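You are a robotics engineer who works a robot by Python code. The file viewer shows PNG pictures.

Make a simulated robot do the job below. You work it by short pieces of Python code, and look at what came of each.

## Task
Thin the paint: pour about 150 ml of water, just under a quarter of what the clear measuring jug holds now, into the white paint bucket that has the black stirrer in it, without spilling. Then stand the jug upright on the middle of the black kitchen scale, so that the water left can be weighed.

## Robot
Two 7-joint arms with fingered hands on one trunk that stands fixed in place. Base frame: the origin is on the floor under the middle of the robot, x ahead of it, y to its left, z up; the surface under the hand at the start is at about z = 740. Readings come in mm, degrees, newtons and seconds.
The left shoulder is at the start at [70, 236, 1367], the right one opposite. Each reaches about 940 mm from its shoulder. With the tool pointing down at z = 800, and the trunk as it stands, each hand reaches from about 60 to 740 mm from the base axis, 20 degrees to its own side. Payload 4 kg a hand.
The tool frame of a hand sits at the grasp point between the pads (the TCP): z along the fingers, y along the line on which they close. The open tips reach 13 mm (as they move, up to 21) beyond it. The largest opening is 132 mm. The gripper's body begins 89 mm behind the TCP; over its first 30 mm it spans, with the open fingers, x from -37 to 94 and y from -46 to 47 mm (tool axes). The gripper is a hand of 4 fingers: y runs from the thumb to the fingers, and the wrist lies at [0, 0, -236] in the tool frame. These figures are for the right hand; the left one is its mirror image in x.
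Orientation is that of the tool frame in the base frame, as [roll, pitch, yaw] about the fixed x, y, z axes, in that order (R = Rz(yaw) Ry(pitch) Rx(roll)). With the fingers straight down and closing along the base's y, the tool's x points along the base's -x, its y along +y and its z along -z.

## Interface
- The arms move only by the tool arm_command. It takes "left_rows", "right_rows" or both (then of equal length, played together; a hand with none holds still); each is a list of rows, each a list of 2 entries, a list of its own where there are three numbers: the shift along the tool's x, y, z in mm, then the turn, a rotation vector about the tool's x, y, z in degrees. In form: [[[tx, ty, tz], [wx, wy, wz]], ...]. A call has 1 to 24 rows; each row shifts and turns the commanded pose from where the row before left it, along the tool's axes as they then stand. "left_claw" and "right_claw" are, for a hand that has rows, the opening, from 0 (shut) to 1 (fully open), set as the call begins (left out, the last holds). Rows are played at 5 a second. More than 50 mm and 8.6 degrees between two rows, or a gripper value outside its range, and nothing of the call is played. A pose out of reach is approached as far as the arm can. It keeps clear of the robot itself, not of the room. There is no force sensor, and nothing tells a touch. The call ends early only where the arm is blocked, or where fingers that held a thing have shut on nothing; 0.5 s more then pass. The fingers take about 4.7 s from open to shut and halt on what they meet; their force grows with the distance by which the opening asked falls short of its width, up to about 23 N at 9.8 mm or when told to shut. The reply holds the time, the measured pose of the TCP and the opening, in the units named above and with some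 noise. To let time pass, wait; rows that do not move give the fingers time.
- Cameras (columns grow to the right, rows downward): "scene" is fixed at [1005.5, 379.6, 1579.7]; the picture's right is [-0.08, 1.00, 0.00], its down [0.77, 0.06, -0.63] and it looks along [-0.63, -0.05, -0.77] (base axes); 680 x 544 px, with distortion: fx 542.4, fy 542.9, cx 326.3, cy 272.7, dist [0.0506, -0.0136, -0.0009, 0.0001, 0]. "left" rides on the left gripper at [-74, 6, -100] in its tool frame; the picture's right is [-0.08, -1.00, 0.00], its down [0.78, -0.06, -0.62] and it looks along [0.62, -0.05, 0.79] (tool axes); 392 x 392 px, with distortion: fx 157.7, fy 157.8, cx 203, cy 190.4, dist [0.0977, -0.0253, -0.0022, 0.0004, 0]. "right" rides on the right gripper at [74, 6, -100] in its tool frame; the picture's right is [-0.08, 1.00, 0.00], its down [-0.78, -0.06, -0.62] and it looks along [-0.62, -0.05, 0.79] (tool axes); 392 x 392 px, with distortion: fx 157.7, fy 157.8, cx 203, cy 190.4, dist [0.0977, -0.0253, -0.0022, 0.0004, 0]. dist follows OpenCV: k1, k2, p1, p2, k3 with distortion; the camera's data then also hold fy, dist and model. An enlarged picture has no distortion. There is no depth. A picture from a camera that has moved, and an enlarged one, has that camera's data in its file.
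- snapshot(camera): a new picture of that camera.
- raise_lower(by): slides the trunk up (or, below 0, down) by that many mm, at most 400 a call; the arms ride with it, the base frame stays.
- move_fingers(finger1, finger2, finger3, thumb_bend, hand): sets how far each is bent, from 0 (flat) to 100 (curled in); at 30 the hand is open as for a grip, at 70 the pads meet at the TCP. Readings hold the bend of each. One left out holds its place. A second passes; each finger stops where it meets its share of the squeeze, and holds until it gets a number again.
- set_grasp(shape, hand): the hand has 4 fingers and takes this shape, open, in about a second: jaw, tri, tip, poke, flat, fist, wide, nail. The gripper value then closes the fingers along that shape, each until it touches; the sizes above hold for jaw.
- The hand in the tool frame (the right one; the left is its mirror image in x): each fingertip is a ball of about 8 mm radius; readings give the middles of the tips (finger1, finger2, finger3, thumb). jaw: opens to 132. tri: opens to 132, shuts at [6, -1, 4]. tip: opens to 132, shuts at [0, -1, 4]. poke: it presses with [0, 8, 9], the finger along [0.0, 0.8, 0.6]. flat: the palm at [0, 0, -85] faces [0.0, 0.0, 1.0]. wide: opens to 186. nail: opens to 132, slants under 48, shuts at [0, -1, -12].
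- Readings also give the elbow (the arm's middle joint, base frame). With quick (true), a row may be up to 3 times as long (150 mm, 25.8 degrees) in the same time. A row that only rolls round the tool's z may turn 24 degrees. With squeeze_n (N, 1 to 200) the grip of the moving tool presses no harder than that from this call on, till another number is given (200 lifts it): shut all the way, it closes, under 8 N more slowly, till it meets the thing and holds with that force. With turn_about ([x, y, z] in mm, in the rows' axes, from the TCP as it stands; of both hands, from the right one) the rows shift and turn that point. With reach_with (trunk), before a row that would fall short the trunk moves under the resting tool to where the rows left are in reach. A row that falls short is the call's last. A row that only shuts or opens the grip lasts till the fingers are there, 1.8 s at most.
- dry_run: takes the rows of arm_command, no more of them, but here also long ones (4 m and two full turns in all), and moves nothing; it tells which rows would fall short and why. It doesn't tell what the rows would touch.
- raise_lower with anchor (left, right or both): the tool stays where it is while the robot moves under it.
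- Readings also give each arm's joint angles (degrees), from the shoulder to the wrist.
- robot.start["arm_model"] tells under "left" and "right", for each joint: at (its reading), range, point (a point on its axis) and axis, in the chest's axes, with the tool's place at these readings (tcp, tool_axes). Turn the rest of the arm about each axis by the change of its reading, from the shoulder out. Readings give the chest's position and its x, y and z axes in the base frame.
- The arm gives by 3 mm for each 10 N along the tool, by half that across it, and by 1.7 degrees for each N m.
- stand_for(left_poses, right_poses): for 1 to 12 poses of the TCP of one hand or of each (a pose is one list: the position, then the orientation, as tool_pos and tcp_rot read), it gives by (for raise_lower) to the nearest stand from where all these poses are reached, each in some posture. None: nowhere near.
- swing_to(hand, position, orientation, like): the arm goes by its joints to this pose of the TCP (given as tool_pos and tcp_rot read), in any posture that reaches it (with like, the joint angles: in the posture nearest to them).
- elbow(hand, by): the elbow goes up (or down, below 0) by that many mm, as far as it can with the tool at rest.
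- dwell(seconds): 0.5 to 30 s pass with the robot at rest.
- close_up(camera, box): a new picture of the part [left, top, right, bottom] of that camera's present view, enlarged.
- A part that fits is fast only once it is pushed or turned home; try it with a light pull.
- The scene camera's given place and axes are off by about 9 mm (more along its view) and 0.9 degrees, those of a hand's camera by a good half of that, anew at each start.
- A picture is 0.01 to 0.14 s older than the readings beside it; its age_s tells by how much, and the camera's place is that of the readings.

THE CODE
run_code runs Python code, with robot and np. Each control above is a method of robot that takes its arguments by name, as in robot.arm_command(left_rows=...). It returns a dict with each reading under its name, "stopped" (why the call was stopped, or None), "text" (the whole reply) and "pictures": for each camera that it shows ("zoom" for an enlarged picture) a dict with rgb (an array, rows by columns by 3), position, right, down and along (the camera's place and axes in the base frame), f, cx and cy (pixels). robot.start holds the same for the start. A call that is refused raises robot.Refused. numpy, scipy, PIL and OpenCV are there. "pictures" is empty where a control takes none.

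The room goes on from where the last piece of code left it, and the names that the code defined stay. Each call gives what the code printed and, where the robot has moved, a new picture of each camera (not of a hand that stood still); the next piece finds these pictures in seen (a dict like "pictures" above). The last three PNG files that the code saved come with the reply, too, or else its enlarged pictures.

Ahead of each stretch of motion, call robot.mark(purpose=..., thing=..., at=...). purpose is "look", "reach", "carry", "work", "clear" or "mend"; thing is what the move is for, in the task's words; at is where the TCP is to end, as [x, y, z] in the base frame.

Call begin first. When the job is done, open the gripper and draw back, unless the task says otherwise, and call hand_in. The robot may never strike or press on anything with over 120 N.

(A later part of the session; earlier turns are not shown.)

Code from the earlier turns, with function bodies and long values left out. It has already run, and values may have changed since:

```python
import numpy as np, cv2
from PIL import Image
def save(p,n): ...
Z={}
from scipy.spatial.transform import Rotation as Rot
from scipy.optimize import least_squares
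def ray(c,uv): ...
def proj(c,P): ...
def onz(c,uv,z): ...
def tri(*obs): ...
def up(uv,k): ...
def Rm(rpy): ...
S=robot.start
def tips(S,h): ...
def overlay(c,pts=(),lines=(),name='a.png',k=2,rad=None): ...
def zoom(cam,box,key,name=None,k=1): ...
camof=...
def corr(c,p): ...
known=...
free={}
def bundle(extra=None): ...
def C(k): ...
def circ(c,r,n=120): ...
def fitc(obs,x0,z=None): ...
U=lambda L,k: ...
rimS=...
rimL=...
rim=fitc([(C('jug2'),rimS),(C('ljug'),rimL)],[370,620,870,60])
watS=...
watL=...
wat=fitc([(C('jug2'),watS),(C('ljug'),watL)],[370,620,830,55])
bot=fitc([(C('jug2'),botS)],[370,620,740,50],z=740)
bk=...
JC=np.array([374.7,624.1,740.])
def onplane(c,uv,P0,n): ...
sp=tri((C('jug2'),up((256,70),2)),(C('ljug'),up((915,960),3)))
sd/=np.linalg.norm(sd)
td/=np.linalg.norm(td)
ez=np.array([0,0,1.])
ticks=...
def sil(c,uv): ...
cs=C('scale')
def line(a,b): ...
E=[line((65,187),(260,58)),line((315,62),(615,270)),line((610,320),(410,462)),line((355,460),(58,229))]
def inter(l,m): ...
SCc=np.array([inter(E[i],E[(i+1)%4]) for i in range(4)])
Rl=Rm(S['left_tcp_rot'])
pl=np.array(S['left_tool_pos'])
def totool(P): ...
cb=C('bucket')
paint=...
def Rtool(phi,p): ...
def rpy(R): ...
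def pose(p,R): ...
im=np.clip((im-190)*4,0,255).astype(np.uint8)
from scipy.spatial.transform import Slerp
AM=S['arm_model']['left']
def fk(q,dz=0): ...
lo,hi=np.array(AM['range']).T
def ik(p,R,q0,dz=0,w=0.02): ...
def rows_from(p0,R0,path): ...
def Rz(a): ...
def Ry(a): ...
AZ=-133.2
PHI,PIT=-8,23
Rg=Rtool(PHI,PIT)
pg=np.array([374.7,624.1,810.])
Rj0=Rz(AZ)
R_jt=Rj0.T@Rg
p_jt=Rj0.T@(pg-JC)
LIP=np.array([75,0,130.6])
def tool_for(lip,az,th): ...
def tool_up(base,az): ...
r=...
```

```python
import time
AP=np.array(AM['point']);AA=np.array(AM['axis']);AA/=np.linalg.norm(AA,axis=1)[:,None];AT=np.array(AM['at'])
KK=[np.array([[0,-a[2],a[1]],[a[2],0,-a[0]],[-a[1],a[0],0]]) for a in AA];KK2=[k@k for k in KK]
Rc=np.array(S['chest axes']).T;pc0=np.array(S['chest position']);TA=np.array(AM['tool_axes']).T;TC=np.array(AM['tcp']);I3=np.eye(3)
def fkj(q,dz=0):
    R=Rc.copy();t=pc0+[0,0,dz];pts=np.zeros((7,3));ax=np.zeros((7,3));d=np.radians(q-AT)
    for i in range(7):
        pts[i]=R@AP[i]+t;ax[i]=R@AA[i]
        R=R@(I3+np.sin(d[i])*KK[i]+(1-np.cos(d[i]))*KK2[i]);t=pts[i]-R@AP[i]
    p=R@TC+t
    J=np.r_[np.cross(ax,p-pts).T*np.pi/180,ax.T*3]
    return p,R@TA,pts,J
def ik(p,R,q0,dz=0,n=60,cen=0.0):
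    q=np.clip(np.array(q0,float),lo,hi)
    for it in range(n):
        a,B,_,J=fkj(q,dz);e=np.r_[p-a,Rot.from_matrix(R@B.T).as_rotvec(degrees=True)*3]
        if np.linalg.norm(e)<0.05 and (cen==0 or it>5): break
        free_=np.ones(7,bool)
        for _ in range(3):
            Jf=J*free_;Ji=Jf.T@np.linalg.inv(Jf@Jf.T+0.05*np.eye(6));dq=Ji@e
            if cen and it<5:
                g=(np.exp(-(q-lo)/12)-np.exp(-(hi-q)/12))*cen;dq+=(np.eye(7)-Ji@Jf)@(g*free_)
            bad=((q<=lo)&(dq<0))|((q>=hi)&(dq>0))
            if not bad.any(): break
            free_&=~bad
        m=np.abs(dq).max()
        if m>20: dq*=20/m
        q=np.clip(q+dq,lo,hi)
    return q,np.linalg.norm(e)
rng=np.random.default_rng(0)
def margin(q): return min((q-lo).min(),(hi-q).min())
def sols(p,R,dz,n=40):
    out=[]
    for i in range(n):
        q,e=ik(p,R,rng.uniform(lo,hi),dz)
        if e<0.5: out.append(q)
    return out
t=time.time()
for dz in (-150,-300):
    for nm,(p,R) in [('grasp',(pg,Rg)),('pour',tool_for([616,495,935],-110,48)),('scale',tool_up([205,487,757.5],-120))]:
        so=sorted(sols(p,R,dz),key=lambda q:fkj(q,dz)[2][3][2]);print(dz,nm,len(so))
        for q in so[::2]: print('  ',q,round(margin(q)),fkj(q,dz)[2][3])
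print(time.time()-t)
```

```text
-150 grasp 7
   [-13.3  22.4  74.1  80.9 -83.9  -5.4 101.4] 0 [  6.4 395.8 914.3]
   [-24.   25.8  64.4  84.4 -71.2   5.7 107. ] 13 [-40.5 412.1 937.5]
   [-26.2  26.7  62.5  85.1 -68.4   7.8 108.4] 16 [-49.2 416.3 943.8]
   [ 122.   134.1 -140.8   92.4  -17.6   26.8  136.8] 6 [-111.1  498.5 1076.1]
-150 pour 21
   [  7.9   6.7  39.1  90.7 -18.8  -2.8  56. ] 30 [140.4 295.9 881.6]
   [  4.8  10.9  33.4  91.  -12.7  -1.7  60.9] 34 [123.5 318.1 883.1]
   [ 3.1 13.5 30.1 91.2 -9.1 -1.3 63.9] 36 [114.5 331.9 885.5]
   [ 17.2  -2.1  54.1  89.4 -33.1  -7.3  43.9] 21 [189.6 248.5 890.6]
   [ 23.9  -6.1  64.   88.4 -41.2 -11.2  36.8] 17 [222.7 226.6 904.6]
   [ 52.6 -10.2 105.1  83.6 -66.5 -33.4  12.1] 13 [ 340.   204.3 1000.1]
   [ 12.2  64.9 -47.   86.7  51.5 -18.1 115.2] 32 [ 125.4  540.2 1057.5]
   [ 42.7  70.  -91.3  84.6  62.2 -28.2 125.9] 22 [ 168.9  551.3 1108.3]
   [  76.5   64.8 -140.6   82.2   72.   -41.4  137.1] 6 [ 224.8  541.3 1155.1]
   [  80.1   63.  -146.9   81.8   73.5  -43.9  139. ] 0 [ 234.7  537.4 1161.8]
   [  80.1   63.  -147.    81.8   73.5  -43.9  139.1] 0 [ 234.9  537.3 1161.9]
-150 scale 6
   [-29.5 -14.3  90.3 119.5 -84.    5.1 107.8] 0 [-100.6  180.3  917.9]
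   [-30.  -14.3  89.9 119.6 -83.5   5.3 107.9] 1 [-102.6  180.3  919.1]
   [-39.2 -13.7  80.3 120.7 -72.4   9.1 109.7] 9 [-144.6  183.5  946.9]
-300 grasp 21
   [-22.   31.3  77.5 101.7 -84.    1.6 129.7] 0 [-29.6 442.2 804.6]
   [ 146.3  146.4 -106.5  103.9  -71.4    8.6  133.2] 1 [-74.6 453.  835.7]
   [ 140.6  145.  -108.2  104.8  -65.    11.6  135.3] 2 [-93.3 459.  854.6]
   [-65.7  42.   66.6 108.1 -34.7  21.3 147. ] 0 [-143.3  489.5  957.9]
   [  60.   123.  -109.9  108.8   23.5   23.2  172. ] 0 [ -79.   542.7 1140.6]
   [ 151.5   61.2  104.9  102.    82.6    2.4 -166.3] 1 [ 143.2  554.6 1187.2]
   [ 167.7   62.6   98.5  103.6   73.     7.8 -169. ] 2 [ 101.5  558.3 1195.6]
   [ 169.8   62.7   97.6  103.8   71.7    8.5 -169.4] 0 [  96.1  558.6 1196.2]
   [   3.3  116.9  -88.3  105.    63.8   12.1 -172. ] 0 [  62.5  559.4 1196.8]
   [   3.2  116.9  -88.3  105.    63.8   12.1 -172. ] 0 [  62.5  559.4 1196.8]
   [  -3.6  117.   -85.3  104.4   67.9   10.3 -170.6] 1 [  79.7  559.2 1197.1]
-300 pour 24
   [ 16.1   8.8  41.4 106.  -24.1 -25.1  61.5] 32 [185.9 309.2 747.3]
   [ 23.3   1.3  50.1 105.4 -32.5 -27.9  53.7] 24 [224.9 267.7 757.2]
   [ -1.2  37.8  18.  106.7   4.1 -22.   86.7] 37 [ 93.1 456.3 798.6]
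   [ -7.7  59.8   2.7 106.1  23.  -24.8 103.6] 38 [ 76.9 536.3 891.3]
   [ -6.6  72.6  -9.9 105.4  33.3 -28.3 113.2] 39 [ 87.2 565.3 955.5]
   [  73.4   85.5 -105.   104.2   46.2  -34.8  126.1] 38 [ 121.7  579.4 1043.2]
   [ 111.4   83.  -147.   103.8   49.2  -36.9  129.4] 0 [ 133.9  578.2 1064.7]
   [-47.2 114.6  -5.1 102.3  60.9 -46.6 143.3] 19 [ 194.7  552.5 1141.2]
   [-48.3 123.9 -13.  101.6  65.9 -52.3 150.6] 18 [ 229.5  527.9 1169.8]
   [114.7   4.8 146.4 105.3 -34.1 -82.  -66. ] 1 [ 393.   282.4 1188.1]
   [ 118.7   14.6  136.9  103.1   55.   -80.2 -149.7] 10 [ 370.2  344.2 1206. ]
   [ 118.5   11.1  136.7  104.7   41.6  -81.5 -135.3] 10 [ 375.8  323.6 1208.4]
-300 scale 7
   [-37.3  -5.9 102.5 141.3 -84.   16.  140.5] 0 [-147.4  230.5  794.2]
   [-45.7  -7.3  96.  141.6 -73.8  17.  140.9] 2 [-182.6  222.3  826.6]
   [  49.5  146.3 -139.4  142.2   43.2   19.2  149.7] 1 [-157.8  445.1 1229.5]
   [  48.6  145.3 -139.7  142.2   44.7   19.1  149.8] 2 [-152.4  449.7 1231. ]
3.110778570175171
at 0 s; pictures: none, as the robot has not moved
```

```python
def best(p,R,dz,q0):
    q=np.array(q0,float)
    for i in range(12): q,e=ik(p,R,q,dz,cen=25)
    q,e=ik(p,R,q,dz);return q,e
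qn=[-25,26,60,85,-65,7,108]
for dz in (-80,-120,-160,-200):
    print(dz)
    L=[('pre',(pg-100*Rg[:,2],Rg)),('grasp',(pg,Rg)),('lift',(pg+[20,0,100],Rz(5)@Rg)),('pour0',tool_for([610,520,1000],-110,0)),('pour',tool_for([616,495,935],-110,48))]
    for az in (-150,-133,-115):
        p,R=tool_up([205,487,757.5],az);L+=[('sc%d'%az,(p,R)),(' back',(p-90*R[:,2],R))]
    for nm,(p,R) in L:
        q,e=best(p,R,dz,qn);print('  ',nm,q,round(e,1),round(margin(q)),fkj(q,dz)[2][3],fkj(q,dz)[2][4])
```

```text
-80
   pre [-44.7  29.2  57.3  81.5 -56.5  27.2 107.8] 0.0 21 [-122.8  428.  1069. ] [  16.1  663.4 1000.2]
   grasp [-34.7  34.   43.3  76.8 -46.2  23.  110.4] 0.0 31 [ -69.2  447.5 1047.7] [103.  651.5 957.1]
   lift [-35.6  29.4  55.8  96.1 -51.1   8.5 123.2] 0.0 30 [ -85.3  428.8 1041.7] [ 109.5  632.7 1041.7]
   pour0 [  1.4  25.1  29.6  92.1 -27.3 -30.3 118.4] 0.0 48 [104.2 396.7 980.3] [ 347.4  531.6 1026.2]
   pour [ 1.4 17.1 22.5 80.3 -1.   9.9 67.5] 0.0 40 [106.  348.9 959.8] [357.2 471.  921.5]
   sc-150 [-54.9  20.1  52.8  92.8 -65.6  33.2  92.3] 0.0 11 [-179.8  378.2 1089.3] [-32.9 595.  985.1]
    back [-62.7  22.   59.6  86.8 -73.8  42.8  85.4] 0.0 3 [-200.8  390.5 1130.3] [ -95.2  630.4 1026.5]
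   sc-133 [-51.    2.8  59.6 102.9 -60.9  22.1  99.1] 0.0 15 [-189.3  279.6 1057.6] [-66.2 519.5 975.2]
    back [-57.7   0.8  68.1 101.2 -69.4  31.   95.7] 0.0 8 [-217.8  269.7 1092.3] [-139.   530.1 1018.4]
   sc-115 [-50.6 -11.5  58.  113.1 -46.6  13.4 104.8] 0.0 11 [-187.3  192.  1055.3] [-70.7 432.7 966. ]
    back [-54.3 -19.   70.3 114.8 -59.5  21.6 102.6] 0.0 4 [-199.   150.5 1081.4] [-144.8  417.7 1009.5]
-120
   pre [-46.2  28.1  62.8  87.8 -59.3  24.8 112.3] 0.0 20 [-132.5  423.7 1034.1] [ 13.2 662.3 997.4]
   grasp [-36.8  32.9  49.1  83.8 -49.5  19.5 114.1] 0.0 29 [ -81.5  443.9 1011.9] [ 99.5 652.  953.3]
   lift [-36.8  30.4  60.  101.  -53.8   6.9 128.5] 0.0 29 [ -89.5  434.7 1009.3] [ 108.3  633.2 1039.6]
   pour0 [  3.   26.1  31.7  96.1 -32.2 -35.1 122.2] 0.0 48 [111.9 403.5 944.9] [ 347.9  537.2 1021.7]
   pour [ 0.3 18.5 22.5 86.9 -0.7  3.7 69.4] 0.0 41 [ 99.7 357.1 922.1] [356.6 472.9 913.2]
   sc-150 [-56.4  17.9  58.9  99.6 -68.4  32.1  97.2] 0.0 10 [-190.3  368.  1055.8] [-35.6 592.4 983.9]
    back [-64.3  19.6  66.   93.1 -76.5  42.1  90.1] 0.0 2 [-211.5  379.1 1098.3] [ -97.7  626.8 1026.3]
   sc-133 [-52.1   1.2  64.4 109.8 -63.4  21.2 104.5] 0.0 14 [-195.9  271.1 1023.7] [-67.7 517.2 973.8]
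    back [-58.8  -0.9  73.3 107.5 -71.5  31.2 101.2] 0.0 7 [-223.6  260.4 1059.6] [-139.5  526.2 1018. ]
   sc-115 [-50.8 -13.6  63.1 119.9 -50.6  11.4 109.6] 0.0 9 [-188.7  181.2 1019.1] [-72.3 431.8 963.4]
    back [-54.  -20.8  76.4 121.1 -63.1  21.3 108.1] 0.0 2 [-197.9  140.5 1044.4] [-145.   415.  1008.5]
-160
   pre [-47.5  27.7  67.9  93.3 -61.8  23.4 117.2] 0.0 18 [-139.8  422.7 1000.4] [ 11.2 660.8 995.1]
   grasp [-38.4  32.4  54.3  90.  -52.5  16.8 118.5] 0.0 28 [-90.2 443.1 976.9] [ 96.9 652.2 950.1]
   lift [-37.9  32.   64.3 105.2 -56.4   5.9 134.2] 0.0 28 [-92.  443.5 978.6] [ 107.6  633.5 1038.2]
   pour0 [  5.7  27.3  33.9  99.2 -38.2 -39.8 126.5] 0.0 45 [124.9 410.3 911. ] [ 349.   543.5 1018.2]
   pour [-0.1 20.  23.  92.7 -1.1 -2.3 71. ] 0.0 43 [ 97.6 365.9 885.4] [356.5 475.6 905.5]
   sc-150 [-57.7  16.4  64.6 105.8 -70.7  32.  102.5] 0.0 8 [-198.5  361.  1022.5] [-37.5 589.1 983.3]
    back [-65.7  17.9  72.2  98.7 -78.7  42.6  95.1] 0.0 0 [-219.8  370.7 1066.5] [ -99.3  622.4 1026.3]
   sc-133 [-52.9   0.2  69.4 116.1 -65.6  21.1 110.5] 0.0 13 [-201.3  266.3  989.5] [-68.4 514.5 972.9]
    back [-59.7  -1.9  78.8 113.2 -73.3  32.2 107. ] 0.0 6 [-228.4  254.5 1026.5] [-139.4  521.8 1017.8]
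   sc-115 [-50.5 -15.   68.9 126.2 -54.8  10.1 115.3] 0.0 8 [-188.2  174.2  980.4] [-73.3 430.9 961.5]
    back [-53.3 -21.9  83.2 127.  -66.8  21.8 114.3] 0.0 1 [-196.1  134.8 1004.8] [-144.3  411.9 1008. ]
-200
   pre [-48.9  27.9  72.9  98.  -63.9  22.7 122.5] 0.0 17 [-145.2  424.8  967.9] [  9.7 658.9 993.3]
   grasp [-39.7  32.6  59.1  95.3 -55.2  14.9 123.3] 0.0 26 [-96.3 445.2 943.4] [ 95.1 652.2 947.6]
   lift [-39.   34.2  68.7 108.7 -58.9   5.5 140. ] 0.0 25 [-92.6 454.8 949.9] [ 107.2  633.4 1037.4]
   pour0 [  9.5  28.4  36.  101.5 -45.3 -44.2 131.3] 0.0 39 [143.2 417.2 879.2] [ 350.7  550.4 1016. ]
   pour [ 0.3 21.6 23.8 97.6 -2.  -8.1 72.5] 0.0 45 [ 99.6 375.  849.4] [357.1 478.9 898.2]
   sc-150 [-58.8  15.6  70.4 111.3 -72.6  32.9 108.3] 0.0 7 [-204.8  357.1  989.2] [-38.8 585.  982.9]
    back [-66.   16.7  78.8 103.3 -81.9  43.2  99.9] 0.0 0 [-224.3  364.7 1030.2] [-100.6  618.1 1026.1]
   sc-133 [-53.7  -0.1  74.7 121.8 -67.6  21.9 116.9] 0.0 12 [-205.7  265.4  955. ] [-68.7 511.1 972.3]
    back [-60.5  -2.4  84.5 118.2 -74.9  34.  113.1] 0.0 6 [-232.5  251.9  993.3] [-138.7  516.7 1017.7]
   sc-115 [-49.6 -15.4  75.4 132.2 -59.1   9.7 122. ] 0.0 8 [-187.   172.4  939.4] [-73.7 429.7 960.5]
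    back [-52.4 -22.   90.6 132.5 -70.1  23.5 121.2] 0.0 1 [-195.4  134.5  964. ] [-142.8  408.  1007.8]
at 0 s; pictures: none, as the robot has not moved
```

```python
for dz in (0,-40):
    print(dz)
    for nm,(p,R) in L:
        q,e=best(p,R,dz,qn);print('  ',nm,q,round(e,1),round(margin(q)),fkj(q,dz)[2][3],fkj(q,dz)[2][4])
for dz,(p,R) in [(0,(np.array([260,620,980.]),Rtool(-8,35))),(0,(np.array([250,640,930.]),Rtool(-8,23))),(0,(np.array([280,560,1020.]),Rtool(-5,55)))]:
    q1,e=best(p,R,dz,qn);print(dz,p,q1,e)
    a=pl+[0,0,dz];d=(p-a)/np.linalg.norm(p-a)
    for t in np.linspace(0,1,11):
        P,B,pts,_=fkj(AT+(q1-AT)*t,dz);print('  ',P,'dev',round(np.linalg.norm(np.cross(P-a,d))),'z',B[:,2],'y',B[:,1],'elb',pts[3])
```

```text
0
   pre [-40.4  33.7  43.2  66.2 -48.5  35.6 101.4] 0.0 26 [ -92.8  446.3 1141.7] [  26.   664.  1007.6]
   grasp [-27.   37.5  29.2  58.7 -39.8  33.  104.2] 0.0 39 [ -27.5  458.9 1117.7] [113.8 650.2 966.3]
   lift [-32.6  29.5  46.8  84.  -45.5  14.  113.9] 0.0 33 [ -69.6  426.3 1110.7] [ 113.7  631.1 1048.1]
   pour0 [  1.2  22.8  26.2  81.3 -20.7 -20.  111.3] 0.0 46 [ 103.7  382.9 1053.4] [ 348.2  522.5 1037.6]
   pour [ 6.2 14.8 24.4 63.2 -4.5 23.4 61.8] 0.0 38 [ 133.5  336.7 1040.1] [360.5 470.5 939.7]
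   sc-150 [-50.6  26.5  38.3  77.1 -57.2  39.6  85. ] 0.0 15 [-148.6  408.1 1156.8] [-23.5 597.4 989.4]
    back [-58.4  28.9  43.9  72.  -65.7  48.7  78. ] 0.0 8 [-168.8  422.5 1194.3] [ -85.4  634.7 1028.4]
   sc-133 [-48.    8.1  49.4  87.2 -54.7  27.1  90. ] 0.0 18 [-170.4  307.8 1124.6] [-60.4 523.4 980.1]
    back [-55.    6.2  57.3  86.4 -64.   33.9  85.9] 0.0 11 [-201.6  299.2 1157.1] [-134.8  536.7 1020.7]
   sc-115 [-48.3  -6.1  49.1  97.9 -39.4  19.6  97.3] 0.0 17 [-176.9  222.4 1120.7] [-65.5 435.  972.8]
    back [-52.8 -13.6  60.3 100.3 -52.9  24.8  93.3] 0.0 9 [-195.6  180.5 1147.3] [-142.3  422.6 1013.1]
-40
   pre [-42.8  31.1  50.9  74.4 -52.9  30.7 104. ] 0.0 23 [-110.1  435.7 1105.2] [  20.2  664.1 1003.6]
   grasp [-31.6  35.6  36.8  68.6 -42.8  27.5 107.1] 0.0 34 [ -52.   452.9 1083.2] [107.7 650.8 961.5]
   lift [-34.3  29.1  51.4  90.5 -48.3  10.9 118.3] 0.0 32 [ -78.8  426.1 1075.7] [ 111.3  631.9 1044.5]
   pour0 [  0.8  24.   27.7  87.2 -23.5 -25.2 114.8] 0.0 47 [ 101.3  390.1 1016.6] [ 347.5  526.7 1031.6]
   pour [ 3.3 15.7 23.1 72.5 -2.2 16.4 65.1] 0.0 39 [117.1 341.6 998.8] [358.5 470.  930.2]
   sc-150 [-53.   22.9  46.2  85.3 -62.   35.6  88.1] 0.0 13 [-166.3  391.7 1123. ] [-29.  596.8 986.9]
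    back [-60.8  25.1  52.4  79.8 -70.3  44.9  81.2] 0.0 5 [-187.   405.1 1162.5] [ -91.3  633.2 1027.2]
   sc-133 [-49.7   5.1  54.7  95.4 -58.   24.1  94.1] 0.0 16 [-181.1  291.8 1091.2] [-63.9 521.5 977.3]
    back [-56.5   3.2  62.8  94.1 -66.9  31.9  90.5] 0.0 10 [-210.7  282.6 1124.8] [-137.5  533.5 1019.2]
   sc-115 [-49.8  -9.   53.4 105.8 -42.9  16.2 100.7] 0.0 14 [-183.6  206.  1089. ] [-68.5 433.7 969.1]
    back [-53.8 -16.5  65.  107.8 -56.1  22.8  97.7] 0.0 6 [-198.4  164.  1115.6] [-143.9  420.1 1011.1]
0 [260. 620. 980.] [-50.2  26.7  68.5  99.  -65.6  12.7 119.8] 0.0007839147111379544
   [ 362.   380.7 1140.9] dev 5 z [ 0.  0. -1.] y [-0.  1.  0.] elb [ 131.5  532.8 1539. ]
   [ 390.5  352.7 1132.1] dev 26 z [ 0.1 -0.2 -1. ] y [-0.5  0.9 -0.2] elb [ 130.8  557.  1488.1]
   [ 416.3  336.  1128.8] dev 49 z [ 0.1 -0.3 -0.9] y [-0.8  0.5 -0.3] elb [ 122.   573.6 1435.3]
   [ 438.7  333.4 1127.6] dev 67 z [ 0.2 -0.4 -0.9] y [-1.  -0.  -0.2] elb [ 105.2  582.1 1382.8]
   [ 455.7  346.3 1125. ] dev 82 z [ 0.3 -0.5 -0.8] y [-0.9 -0.5 -0. ] elb [  80.8  582.3 1332.5]
   [ 464.6  374.5 1117.6] dev 97 z [ 0.4 -0.6 -0.7] y [-0.5 -0.8  0.3] elb [  49.8  574.2 1286.5]
   [ 461.5  415.8 1103. ] dev 107 z [ 0.5 -0.6 -0.6] y [ 0.  -0.8  0.7] elb [  13.3  557.7 1246.3]
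   [ 442.5  466.5 1080.2] dev 107 z [ 0.6 -0.5 -0.6] y [ 0.5 -0.4  0.8] elb [ -27.1  533.2 1213.5]
   [ 403.9  521.5 1050.1] dev 93 z [ 0.7 -0.4 -0.6] y [0.7 0.2 0.7] elb [ -69.5  501.2 1189.2]
   [ 343.3  574.8 1015.3] dev 58 z [ 0.8 -0.3 -0.5] y [0.5 0.7 0.4] elb [-111.7  462.4 1174. ]
   [260. 620. 980.] dev 0 z [ 0.8 -0.1 -0.6] y [0.1 1.  0. ] elb [-151.7  417.6 1168.3]
0 [250. 640. 930.] [-47.4  28.2  59.6  80.1 -59.   30.3 105.2] 0.00044922864294818935
   [ 362.   380.7 1140.9] dev 5 z [ 0.  0. -1.] y [-0.  1.  0.] elb [ 131.5  532.8 1539. ]
   [ 394.7  355.5 1133.8] dev 29 z [ 0.1 -0.2 -1. ] y [-0.5  0.9 -0.2] elb [ 130.4  556.8 1488.7]
   [ 424.4  342.7 1131.3] dev 55 z [ 0.1 -0.4 -0.9] y [-0.8  0.5 -0.3] elb [ 121.9  573.3 1436.6]
   [ 450.   345.  1129.6] dev 78 z [ 0.2 -0.5 -0.8] y [-1.  -0.  -0.2] elb [ 106.1  581.9 1384.4]
   [ 469.2  363.3 1124.8] dev 98 z [ 0.3 -0.6 -0.7] y [-0.9 -0.5  0. ] elb [  83.3  582.4 1334.1]
   [ 478.6  396.7 1113.3] dev 116 z [ 0.4 -0.6 -0.6] y [-0.5 -0.7  0.4] elb [  54.3  574.7 1287.6]
   [ 474.2  442.5 1092.6] dev 127 z [ 0.6 -0.6 -0.5] y [-0.1 -0.7  0.7] elb [  20.1  558.9 1246.3]
   [ 451.9  495.9 1061.9] dev 127 z [ 0.7 -0.6 -0.5] y [ 0.4 -0.3  0.9] elb [ -17.7  535.2 1211.8]
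   [ 408.2  551.2 1022.3] dev 109 z [ 0.8 -0.5 -0.4] y [0.6 0.3 0.8] elb [ -57.6  504.3 1185.1]
   [341.  601.6 976.8] dev 67 z [ 0.9 -0.3 -0.4] y [0.5 0.8 0.5] elb [ -97.8  466.8 1166.8]
   [250. 640. 930.] dev 0 z [ 0.9 -0.1 -0.4] y [0.1 1.  0. ] elb [-136.2  423.4 1157.4]
0 [ 280.  560. 1020.] [-55.5  34.9  71.  122.4 -74.7  -7.2 151.9] 0.005297571900830862
   [ 362.   380.7 1140.9] dev 5 z [ 0.  0. -1.] y [-0.  1.  0.] elb [ 131.5  532.8 1539. ]
   [ 380.6  354.2 1127. ] dev 25 z [ 0.1 -0.1 -1. ] y [-0.5  0.9 -0.1] elb [ 133.1  555.  1492.1]
   [ 397.1  335.7 1118. ] dev 46 z [ 0.1 -0.2 -1. ] y [-0.8  0.5 -0.2] elb [ 126.4  571.  1443.8]
   [ 411.4  327.7 1112. ] dev 60 z [ 0.2 -0.3 -0.9] y [-1.  -0.1 -0.2] elb [ 111.6  580.6 1395.9]
   [ 422.4  331.7 1106.6] dev 69 z [ 0.3 -0.4 -0.9] y [-0.8 -0.6 -0. ] elb [  89.   583.3 1350.3]
   [ 428.2  348.4 1099.6] dev 75 z [ 0.4 -0.4 -0.8] y [-0.4 -0.9  0.3] elb [  59.3  579.2 1308.8]
   [ 426.2  377.1 1089.4] dev 78 z [ 0.4 -0.4 -0.8] y [ 0.2 -0.8  0.5] elb [  23.7  568.1 1272.9]
   [ 413.1  415.9 1075.2] dev 75 z [ 0.5 -0.4 -0.8] y [ 0.7 -0.4  0.6] elb [ -16.5  550.2 1244. ]
   [ 385.9  462.  1057.5] dev 64 z [ 0.6 -0.3 -0.8] y [0.8 0.2 0.5] elb [ -59.4  525.8 1223.1]
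   [ 342.   511.6 1038.1] dev 40 z [ 0.6 -0.2 -0.8] y [0.6 0.7 0.3] elb [-103.1  495.1 1210.8]
   [ 280.  560. 1020.] dev 0 z [ 0.6 -0.  -0.8] y [0.1 1.  0. ] elb [-145.7  458.8 1207.4]
at 0 s; pictures: none, as the robot has not moved
```

```python
p1=np.array([235,644,945.]);q1,e=best(p1,Rg,0,qn);print(q1,e)
robot.mark(purpose='reach',thing='clear measuring jug',at=[float(v) for v in pg])
r=robot.swing_to(hand='left',position=[float(v) for v in p1],orientation=[float(v) for v in rpy(Rg)],like=[float(v) for v in q1]);print(r['text']);last=r
```

```text
[-49.3  27.7  62.6  81.  -61.1  31.1 105.4] 0.0007694103755682654
time_s: 5.9
left_tool_pos: [235.1, 643.8, 945.1]
left_tcp_rot: [-179.8, 67.0, 171.9]
left_finger_gap: 131.6
left_shape: jaw
left_bend: [30.0, 30.0, 30.0, 30.0]
left_fingertips: [[-23.0, 74.1, 5.4], [0.2, 73.6, 4.8], [22.9, 73.8, 4.8], [-0.1, -75.6, 4.2]]
left_joint angles: [-49.2, 27.1, 63.3, 81.7, -61.9, 30.7, 105.2]
left_elbow: [-143.7, 421.2, 1161.9]
right_tool_pos: [553.0, 94.1, 1141.5]
right_tcp_rot: [-179.8, -0.1, -179.9]
right_finger_gap: 132.1
right_shape: jaw
right_bend: [30.0, 30.0, 30.0, 30.0]
right_fingertips: [[22.9, 73.7, 4.4], [-0.1, 73.7, 5.1], [-22.8, 73.6, 4.8], [-0.3, -74.8, 3.5]]
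right_joint angles: [116.7, -10.6, -116.9, 68.9, -69.3, 35.8, 79.8]
right_elbow: [375.2, -143.2, 1502.0]
trunk travel left (down, up): [-846.0, 94.0]
chest position: [2.0, 3.1, 1366.2]
chest axes: [[1.0, 0.0, -0.0017], [0.0, 1.0, -0.0025], [0.0017, 0.0025, 1.0]]
at 6 s; pictures: scene, left
```

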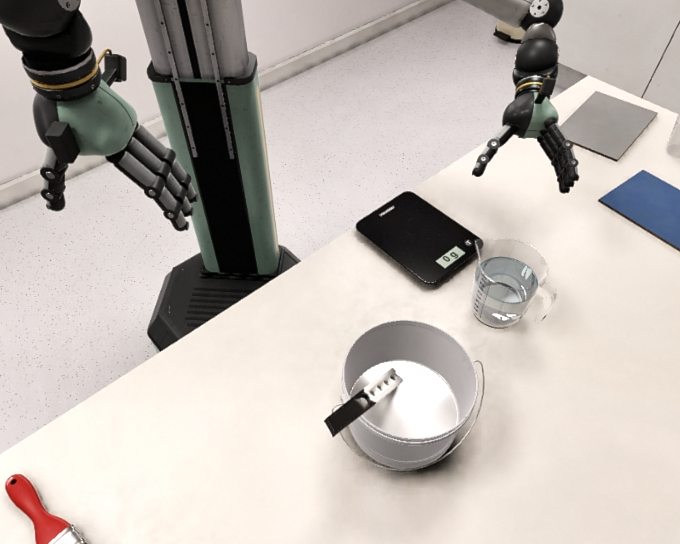

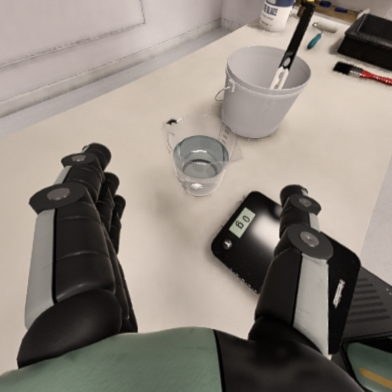

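```python
S1=last
zoom('left',[150,100,255,205],'l1jug');camof['l1jug']=1
zoom('left',[205,0,345,140],'l1b');camof['l1b']=1
zoom('scene',[465,100,590,200],'lh1');camof['lh1']=0
overlay(C('l1jug'),pts=[sp[0]],lines=[circ(rim,rim[3]),circ(wat,wat[3]),circ(bot,bot[3])],name='a.png',k=3)
overlay(C('l1b'),lines=[circ(bk,bk[3])],name='b.png',k=3)
overlay(C('lh1'),tips(S1,'left'),name='c.png',rad=8)
```

```text
at 6 s; pictures: a.png, b.png, c.png
```

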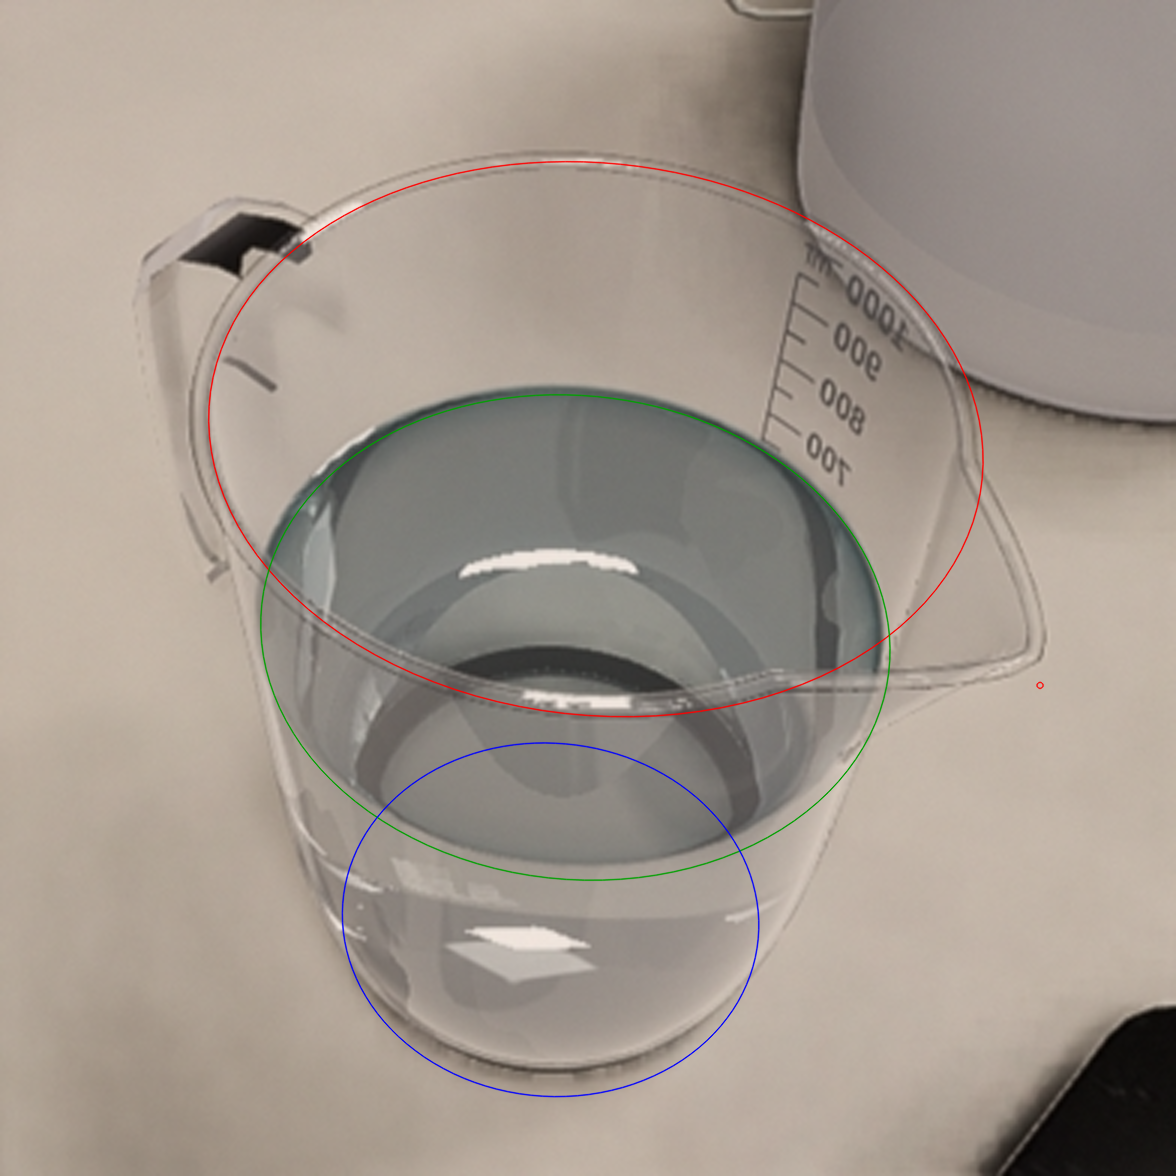

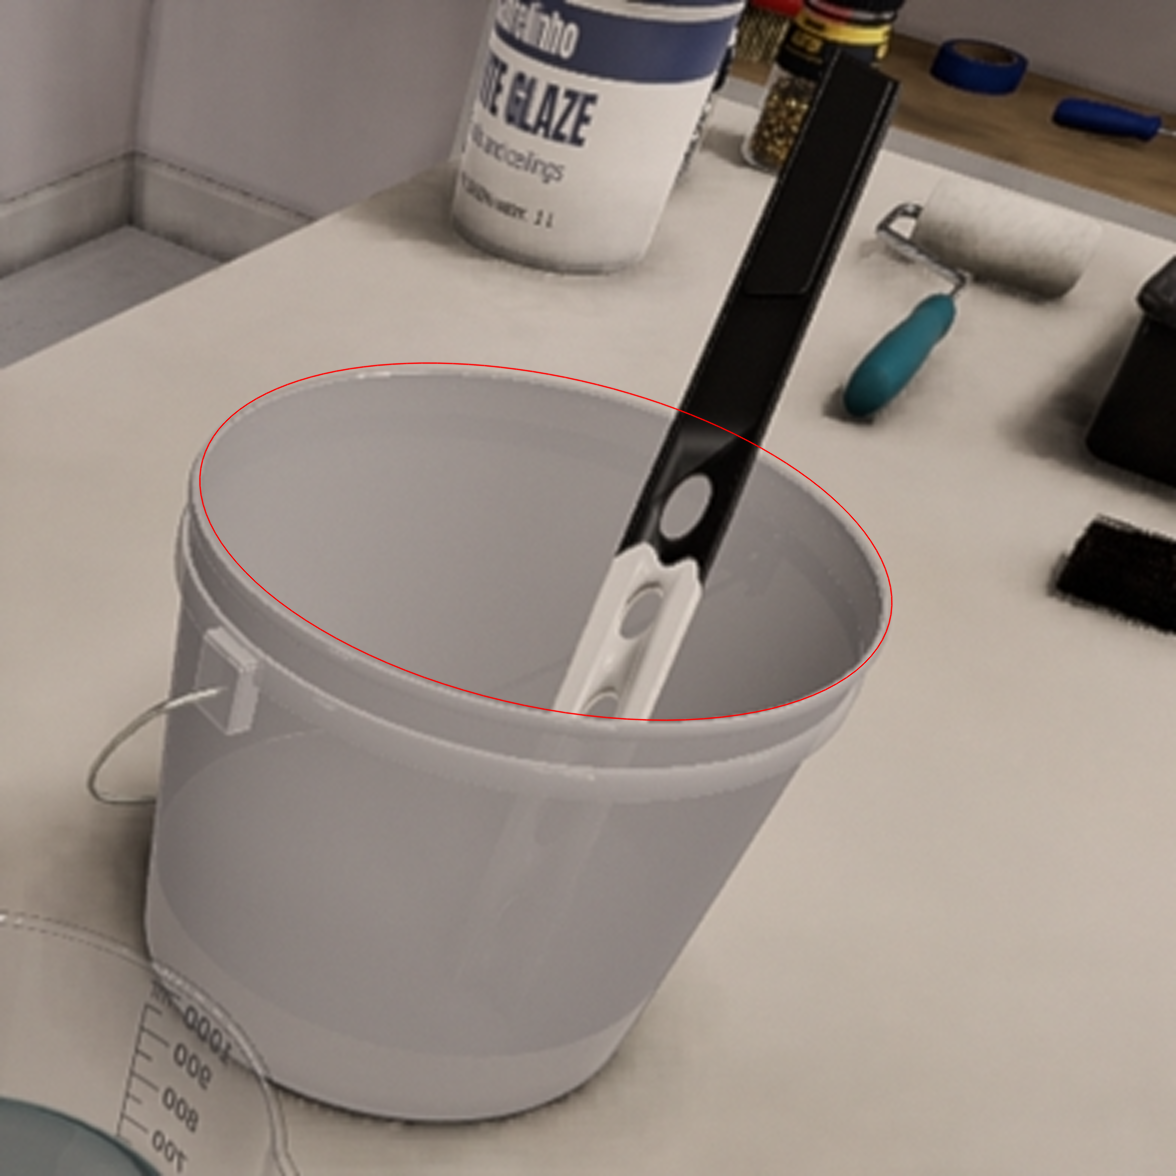

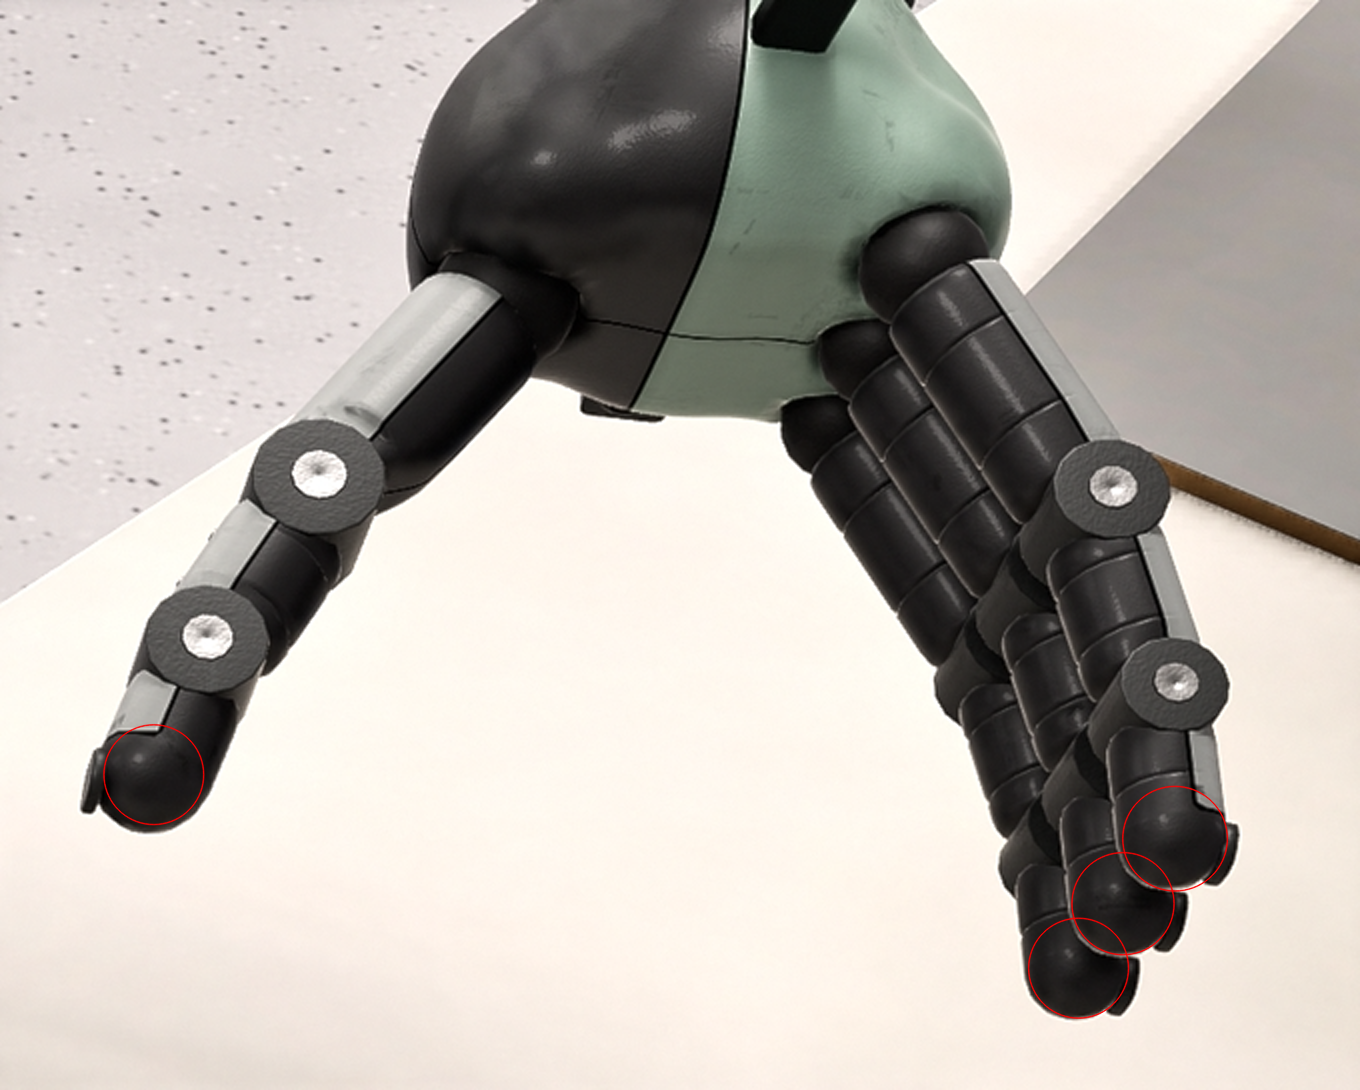

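```python
zoom('left',[205,188,275,258],'l1s','a.png',2);camof['l1s']=1
zoom('left',[326,42,392,108],'l1br','b.png',2);camof['l1br']=1
Image.fromarray(cv2.resize(Z['l1jug']['rgb'],None,fx=3,fy=3,interpolation=cv2.INTER_CUBIC)).save('c.png')
```

```text
at 6 s; pictures: a.png, b.png, c.png
```

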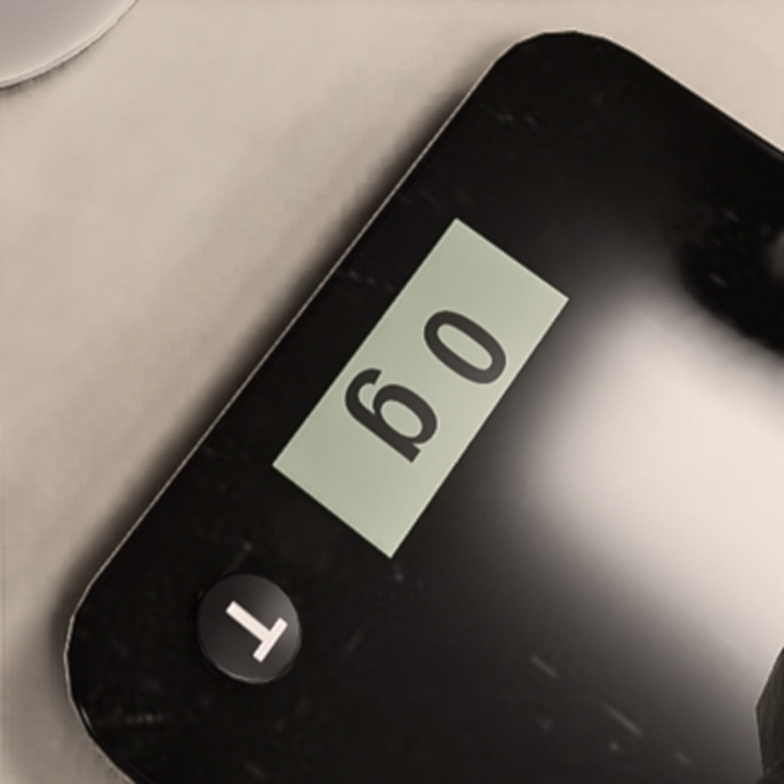

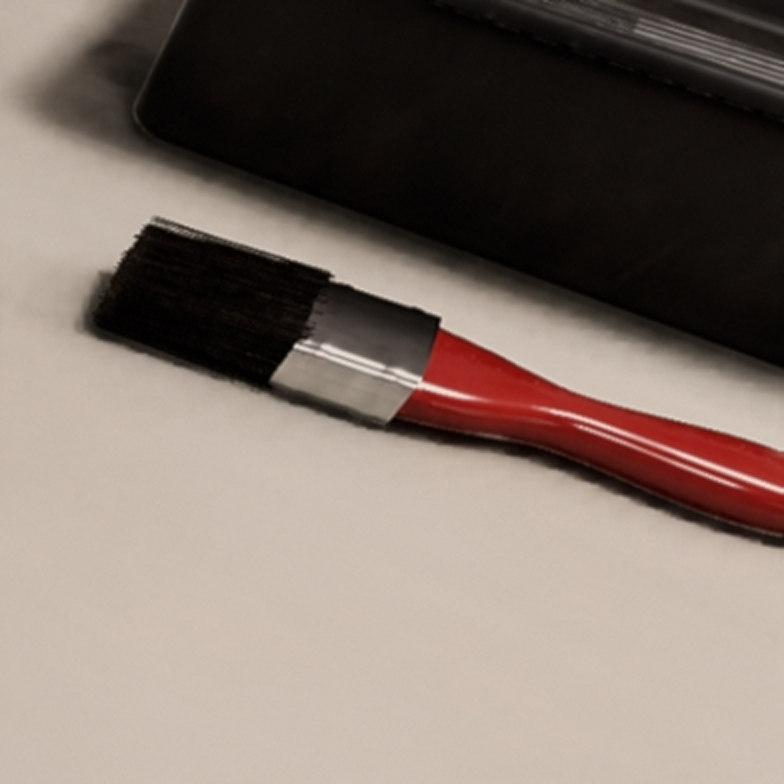

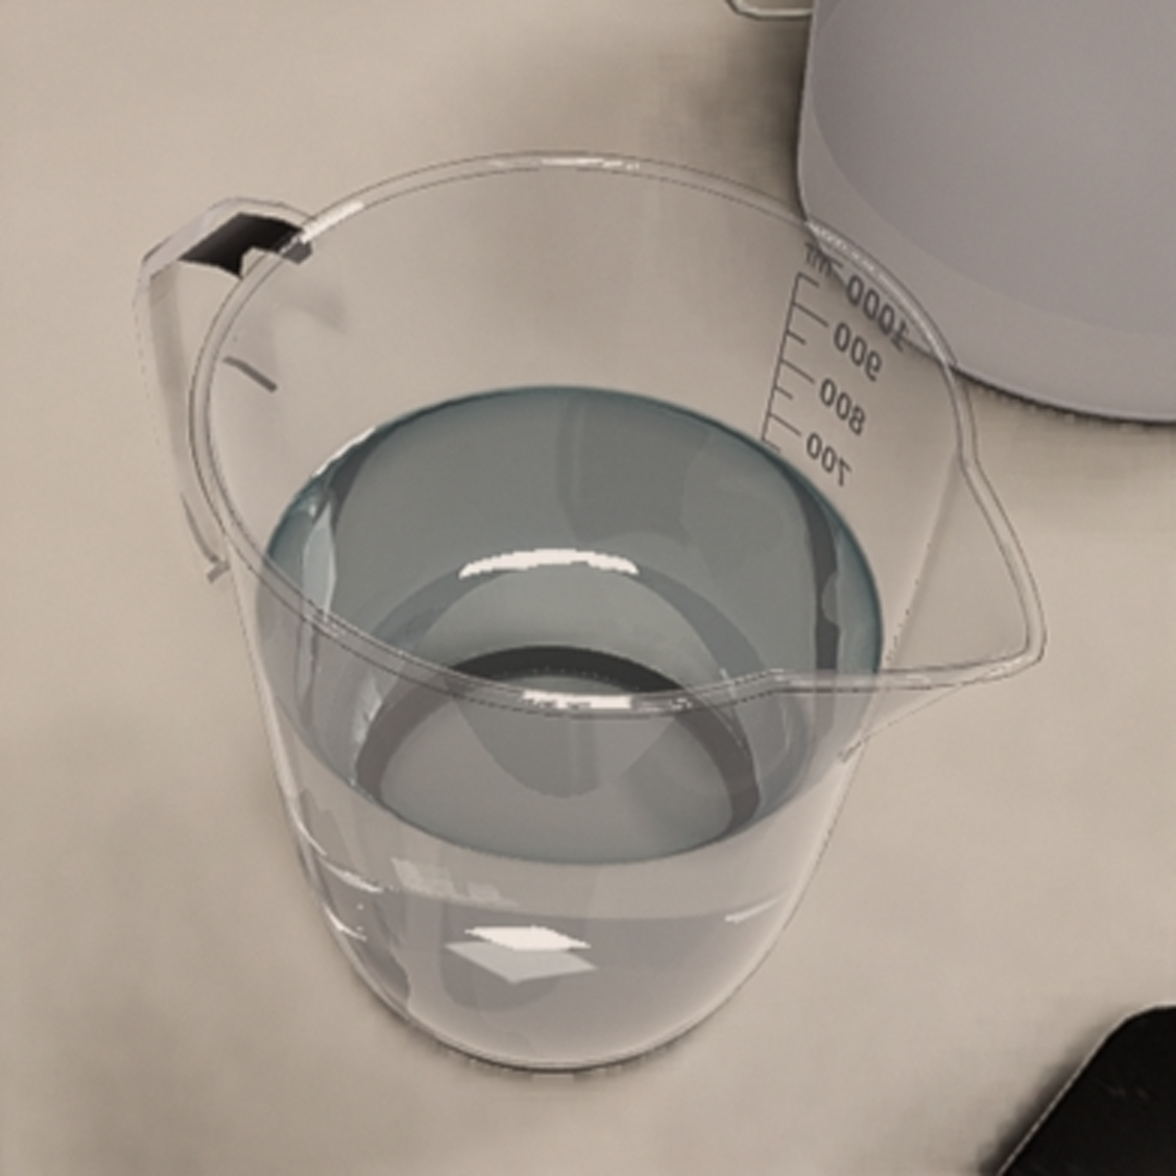

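```python
t1=tips(S1,'left')
known+=[('lh1',up((154,777),2),t1[3],0.7),('lh1',up((1171,833),2),t1[0],0.7),('lh1',up((1074,966),2),t1[2],0.7)]
for n,p in zip(['d0','d1','d2','d3'],[(569,298),(391,557),(272,465),(457,218)]): free[n].append(('l1s',up(p,2)))
free['l1000'].append(('l1jug',up((798,274),3)))
free['b2'].append(('l1br',up((421,378),2)))
free['spout']=[('jug2',up((256,68),2)),('ljug',up((915,960),3)),('l1jug',up((1033,655),3))]
free['st1']=[('bucket',(133,393)),('l1b',up((836,50),3))]
free['st2']=[('bucket',(108,348)),('l1b',up((899,82),3))]
free['l700']=[('jug2',up((440,677),5)+[105,200]),('l1jug',up((769,413),3))]
CP=bundle(lambda C_,P:[(P['d1'][2]-P['d3'][2])/0.5])
rimL1=U([(560,160),(420,180),(310,235),(225,320),(200,420),(225,525),(320,620),(450,683),(600,706),(700,695),(700,178),(820,232),(920,320),(962,410)],3)
watL1=U([(550,386),(430,405),(330,465),(272,545),(262,650),(320,765),(420,835),(580,864),(700,848),(790,805),(881,630),(850,525),(770,447),(660,399)],3)
rim=fitc([(C('jug2'),rimS),(C('ljug'),rimL),(C('l1jug'),rimL1)],rim)
wat=fitc([(C('jug2'),watS),(C('ljug'),watL),(C('l1jug'),watL1)],wat)
bot=fitc([(C('jug2'),U([(240,900),(300,971),(400,1024),(520,1047),(600,1039),(660,1016)],2)),(C('l1jug'),U([(400,1025),(470,1060),(540,1072),(620,1063),(690,1033)],3))],bot)
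bk=fitc([(C('bucket'),[(340,60),(260,75),(200,118),(163,200),(185,290),(270,375),(380,403),(470,380),(530,310),(548,240),(525,160),(440,85)]),(C('rbucket'),U([(335,570),(400,440),(500,310),(620,200),(770,112)],2)),(C('l1b'),U([(420,371),(260,402),(193,485),(250,590),(400,680),(640,729),(820,700),(888,610),(830,505),(600,390)],3))],bk)
overlay(C('l1jug'),lines=[circ(rim,rim[3]),circ(wat,wat[3]),circ(bot,bot[3])],name='a.png',k=3)
```

```text
16.575504768751365
[[-10.96, -0.16, 19.27, 0.63, -0.27, 0.93], [4.01, -2.46, -4.81, 0.59, -0.68, -0.33], [0.58, 4.21, 13.12, 0.1, -0.07, 0.36]]
d0 [277.5 518.7 758.4] [0.9 0.5 0.7]
d1 [235.  561.  758.2] [0.9 0.5 0.7]
d2 [252.1 578.3 758.2] [0.9 0.5 0.7]
d3 [294.5 535.5 758.2] [0.8 0.5 0.7]
d4 [225.1 586.8 760.8] [1.5 0.8 1.7]
spout [326.3 568.3 873.4] [0.8 0.5 0.7]
l1000 [416.2 584.9 863.6] [0.6 0.5 0.6]
H [152.4 410.2 758.3] [1.5 0.6 1.2]
s1 [  80.7 -186.   258.6] [2.3 1.4 4.6]
s2 [  65.4 -190.2  258.8] [2.4 1.5 4.6]
s3 [ -82.9 -186.5  258.7] [2.8 1.4 4.7]
s4 [ -55.7 -122.   267.1] [2.2 0.6 4.3]
s5 [-184.   122.1  266.9] [2.4 0.6 4.4]
b1 [ 743.5 -121.9  754.3] [1.4 1.4 1.9]
b2 [795.7 -15.4 753.6] [1.2 1.1 1.5]
st1 [725.2 347.3 937.1] [0.8 0.8 1. ]
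st2 [705.6 335.5 936. ] [0.8 0.8 0.9]
l700 [415.1 585.9 835.3] [0.7 0.6 0.6]
[-1.6 -0.   1.4  0.9 -0.4  1.3  1.  -0.6 -0.5  1.5 -1.7 -0.8  0.1  1.1  1.5  0.3 -0.2  0.9 -0.2 -0.3  0.2 -0.3 -0.2  0.1  0.9  0.   0.   0.5 -0.1 -0.2  0.4
  0.2  0.5  0.   0.1 -0.8 -2.4 -0.7 -0.2  0.6  0.2 -0.   0.3  0.  -0.1  0.2 -0.8 -1.1 -0.1  0.6  0.1 -0.2 -0.2  0.2 -0.1  0.1 -0.1  0.1 -0.1 -0.1 -0.2 -0.1
  0.1 -0.  -0.   0.3 -0.1  0.6  0.  -0.3 -0.5  0.1 -0.6 -0.1  0.2  0.3 -0.2  0.1 -0.2  0.1  0.4 -0.8  0.1 -1.5  0.4  0.5 -0.1  0.8 -0.6  0.6  0.5 -0.  -0.2
 -0.3 -0.2 -0.3  0.4 -0.   0.4  0.  -0.2 -0.2 -0.2 -0.2  0.1  0.5  0.1  0.4 -0.2 -0.2 -0.3 -0.3  0.8 -0.   1.   0.1 -0.4 -0.1  0.4 -0.2  0.1 -0.3 -0.5  0.1
 -0.5 -0.2  0.2  0.1  0.2  0.1  0.6  0.4  0.7  0.1 -0.  -0.  -0.  -0.  -0.3  0.  -0.2  0.2  0.1 -0.2 -0.2 -0.1]
[376.5 624.2 873.2  55.9] res [ 0.4  0.5 -0.1 -0.6 -0.7 -0.4 -0.2  0.1 -0.1 -0.4 -0.7 -1.1 -0.7 -0.5  0.7  0.6  0.5  0.1  0.2 -0.1  0.5  0.3 -0.   1.   1.6  1.3  0.2 -0.1 -0.3 -1.   0.
  0.1  0.9  0.1 -0.  -0.3 -0.8  0.1 -0.6 -0.3 -0.3]
[376.1 624.3 830.8  52.1] res [ 0.3  0.3  0.2 -0.4 -0.7 -0.7 -0.4 -0.4  0.5  0.4 -0.5 -0.8 -0.5 -0.2 -0.2  0.5  0.2  0.4  0.3 -0.1  0.3  0.6 -0.  -0.1 -0.1  0.2  0.2 -0.2  0.1 -0.4 -0.3
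 -0.2  0.6  0.8 -0.3 -0.1  0.1 -0.3  0.5  0.4  0.1]
[376.  624.3 745.4  44.2] res [ 0.1  0.7 -0.  -0.3 -0.3 -0.3  1.   0.1 -0.4 -0.6 -0.1]
[598.7 448.3 871.9  95. ] res [-0.6 -0.4 -0.6 -0.  -1.6 -0.4  1.   1.5 -1.5 -0.3  0.5 -0.8 -0.9 -0.8 -0.1  0.4 -0.8 -1.  -0.4  0.1 -0.3  0.6  1.1  1.7  0.9  0.6  1.9]
at 6 s; pictures: a.png
```

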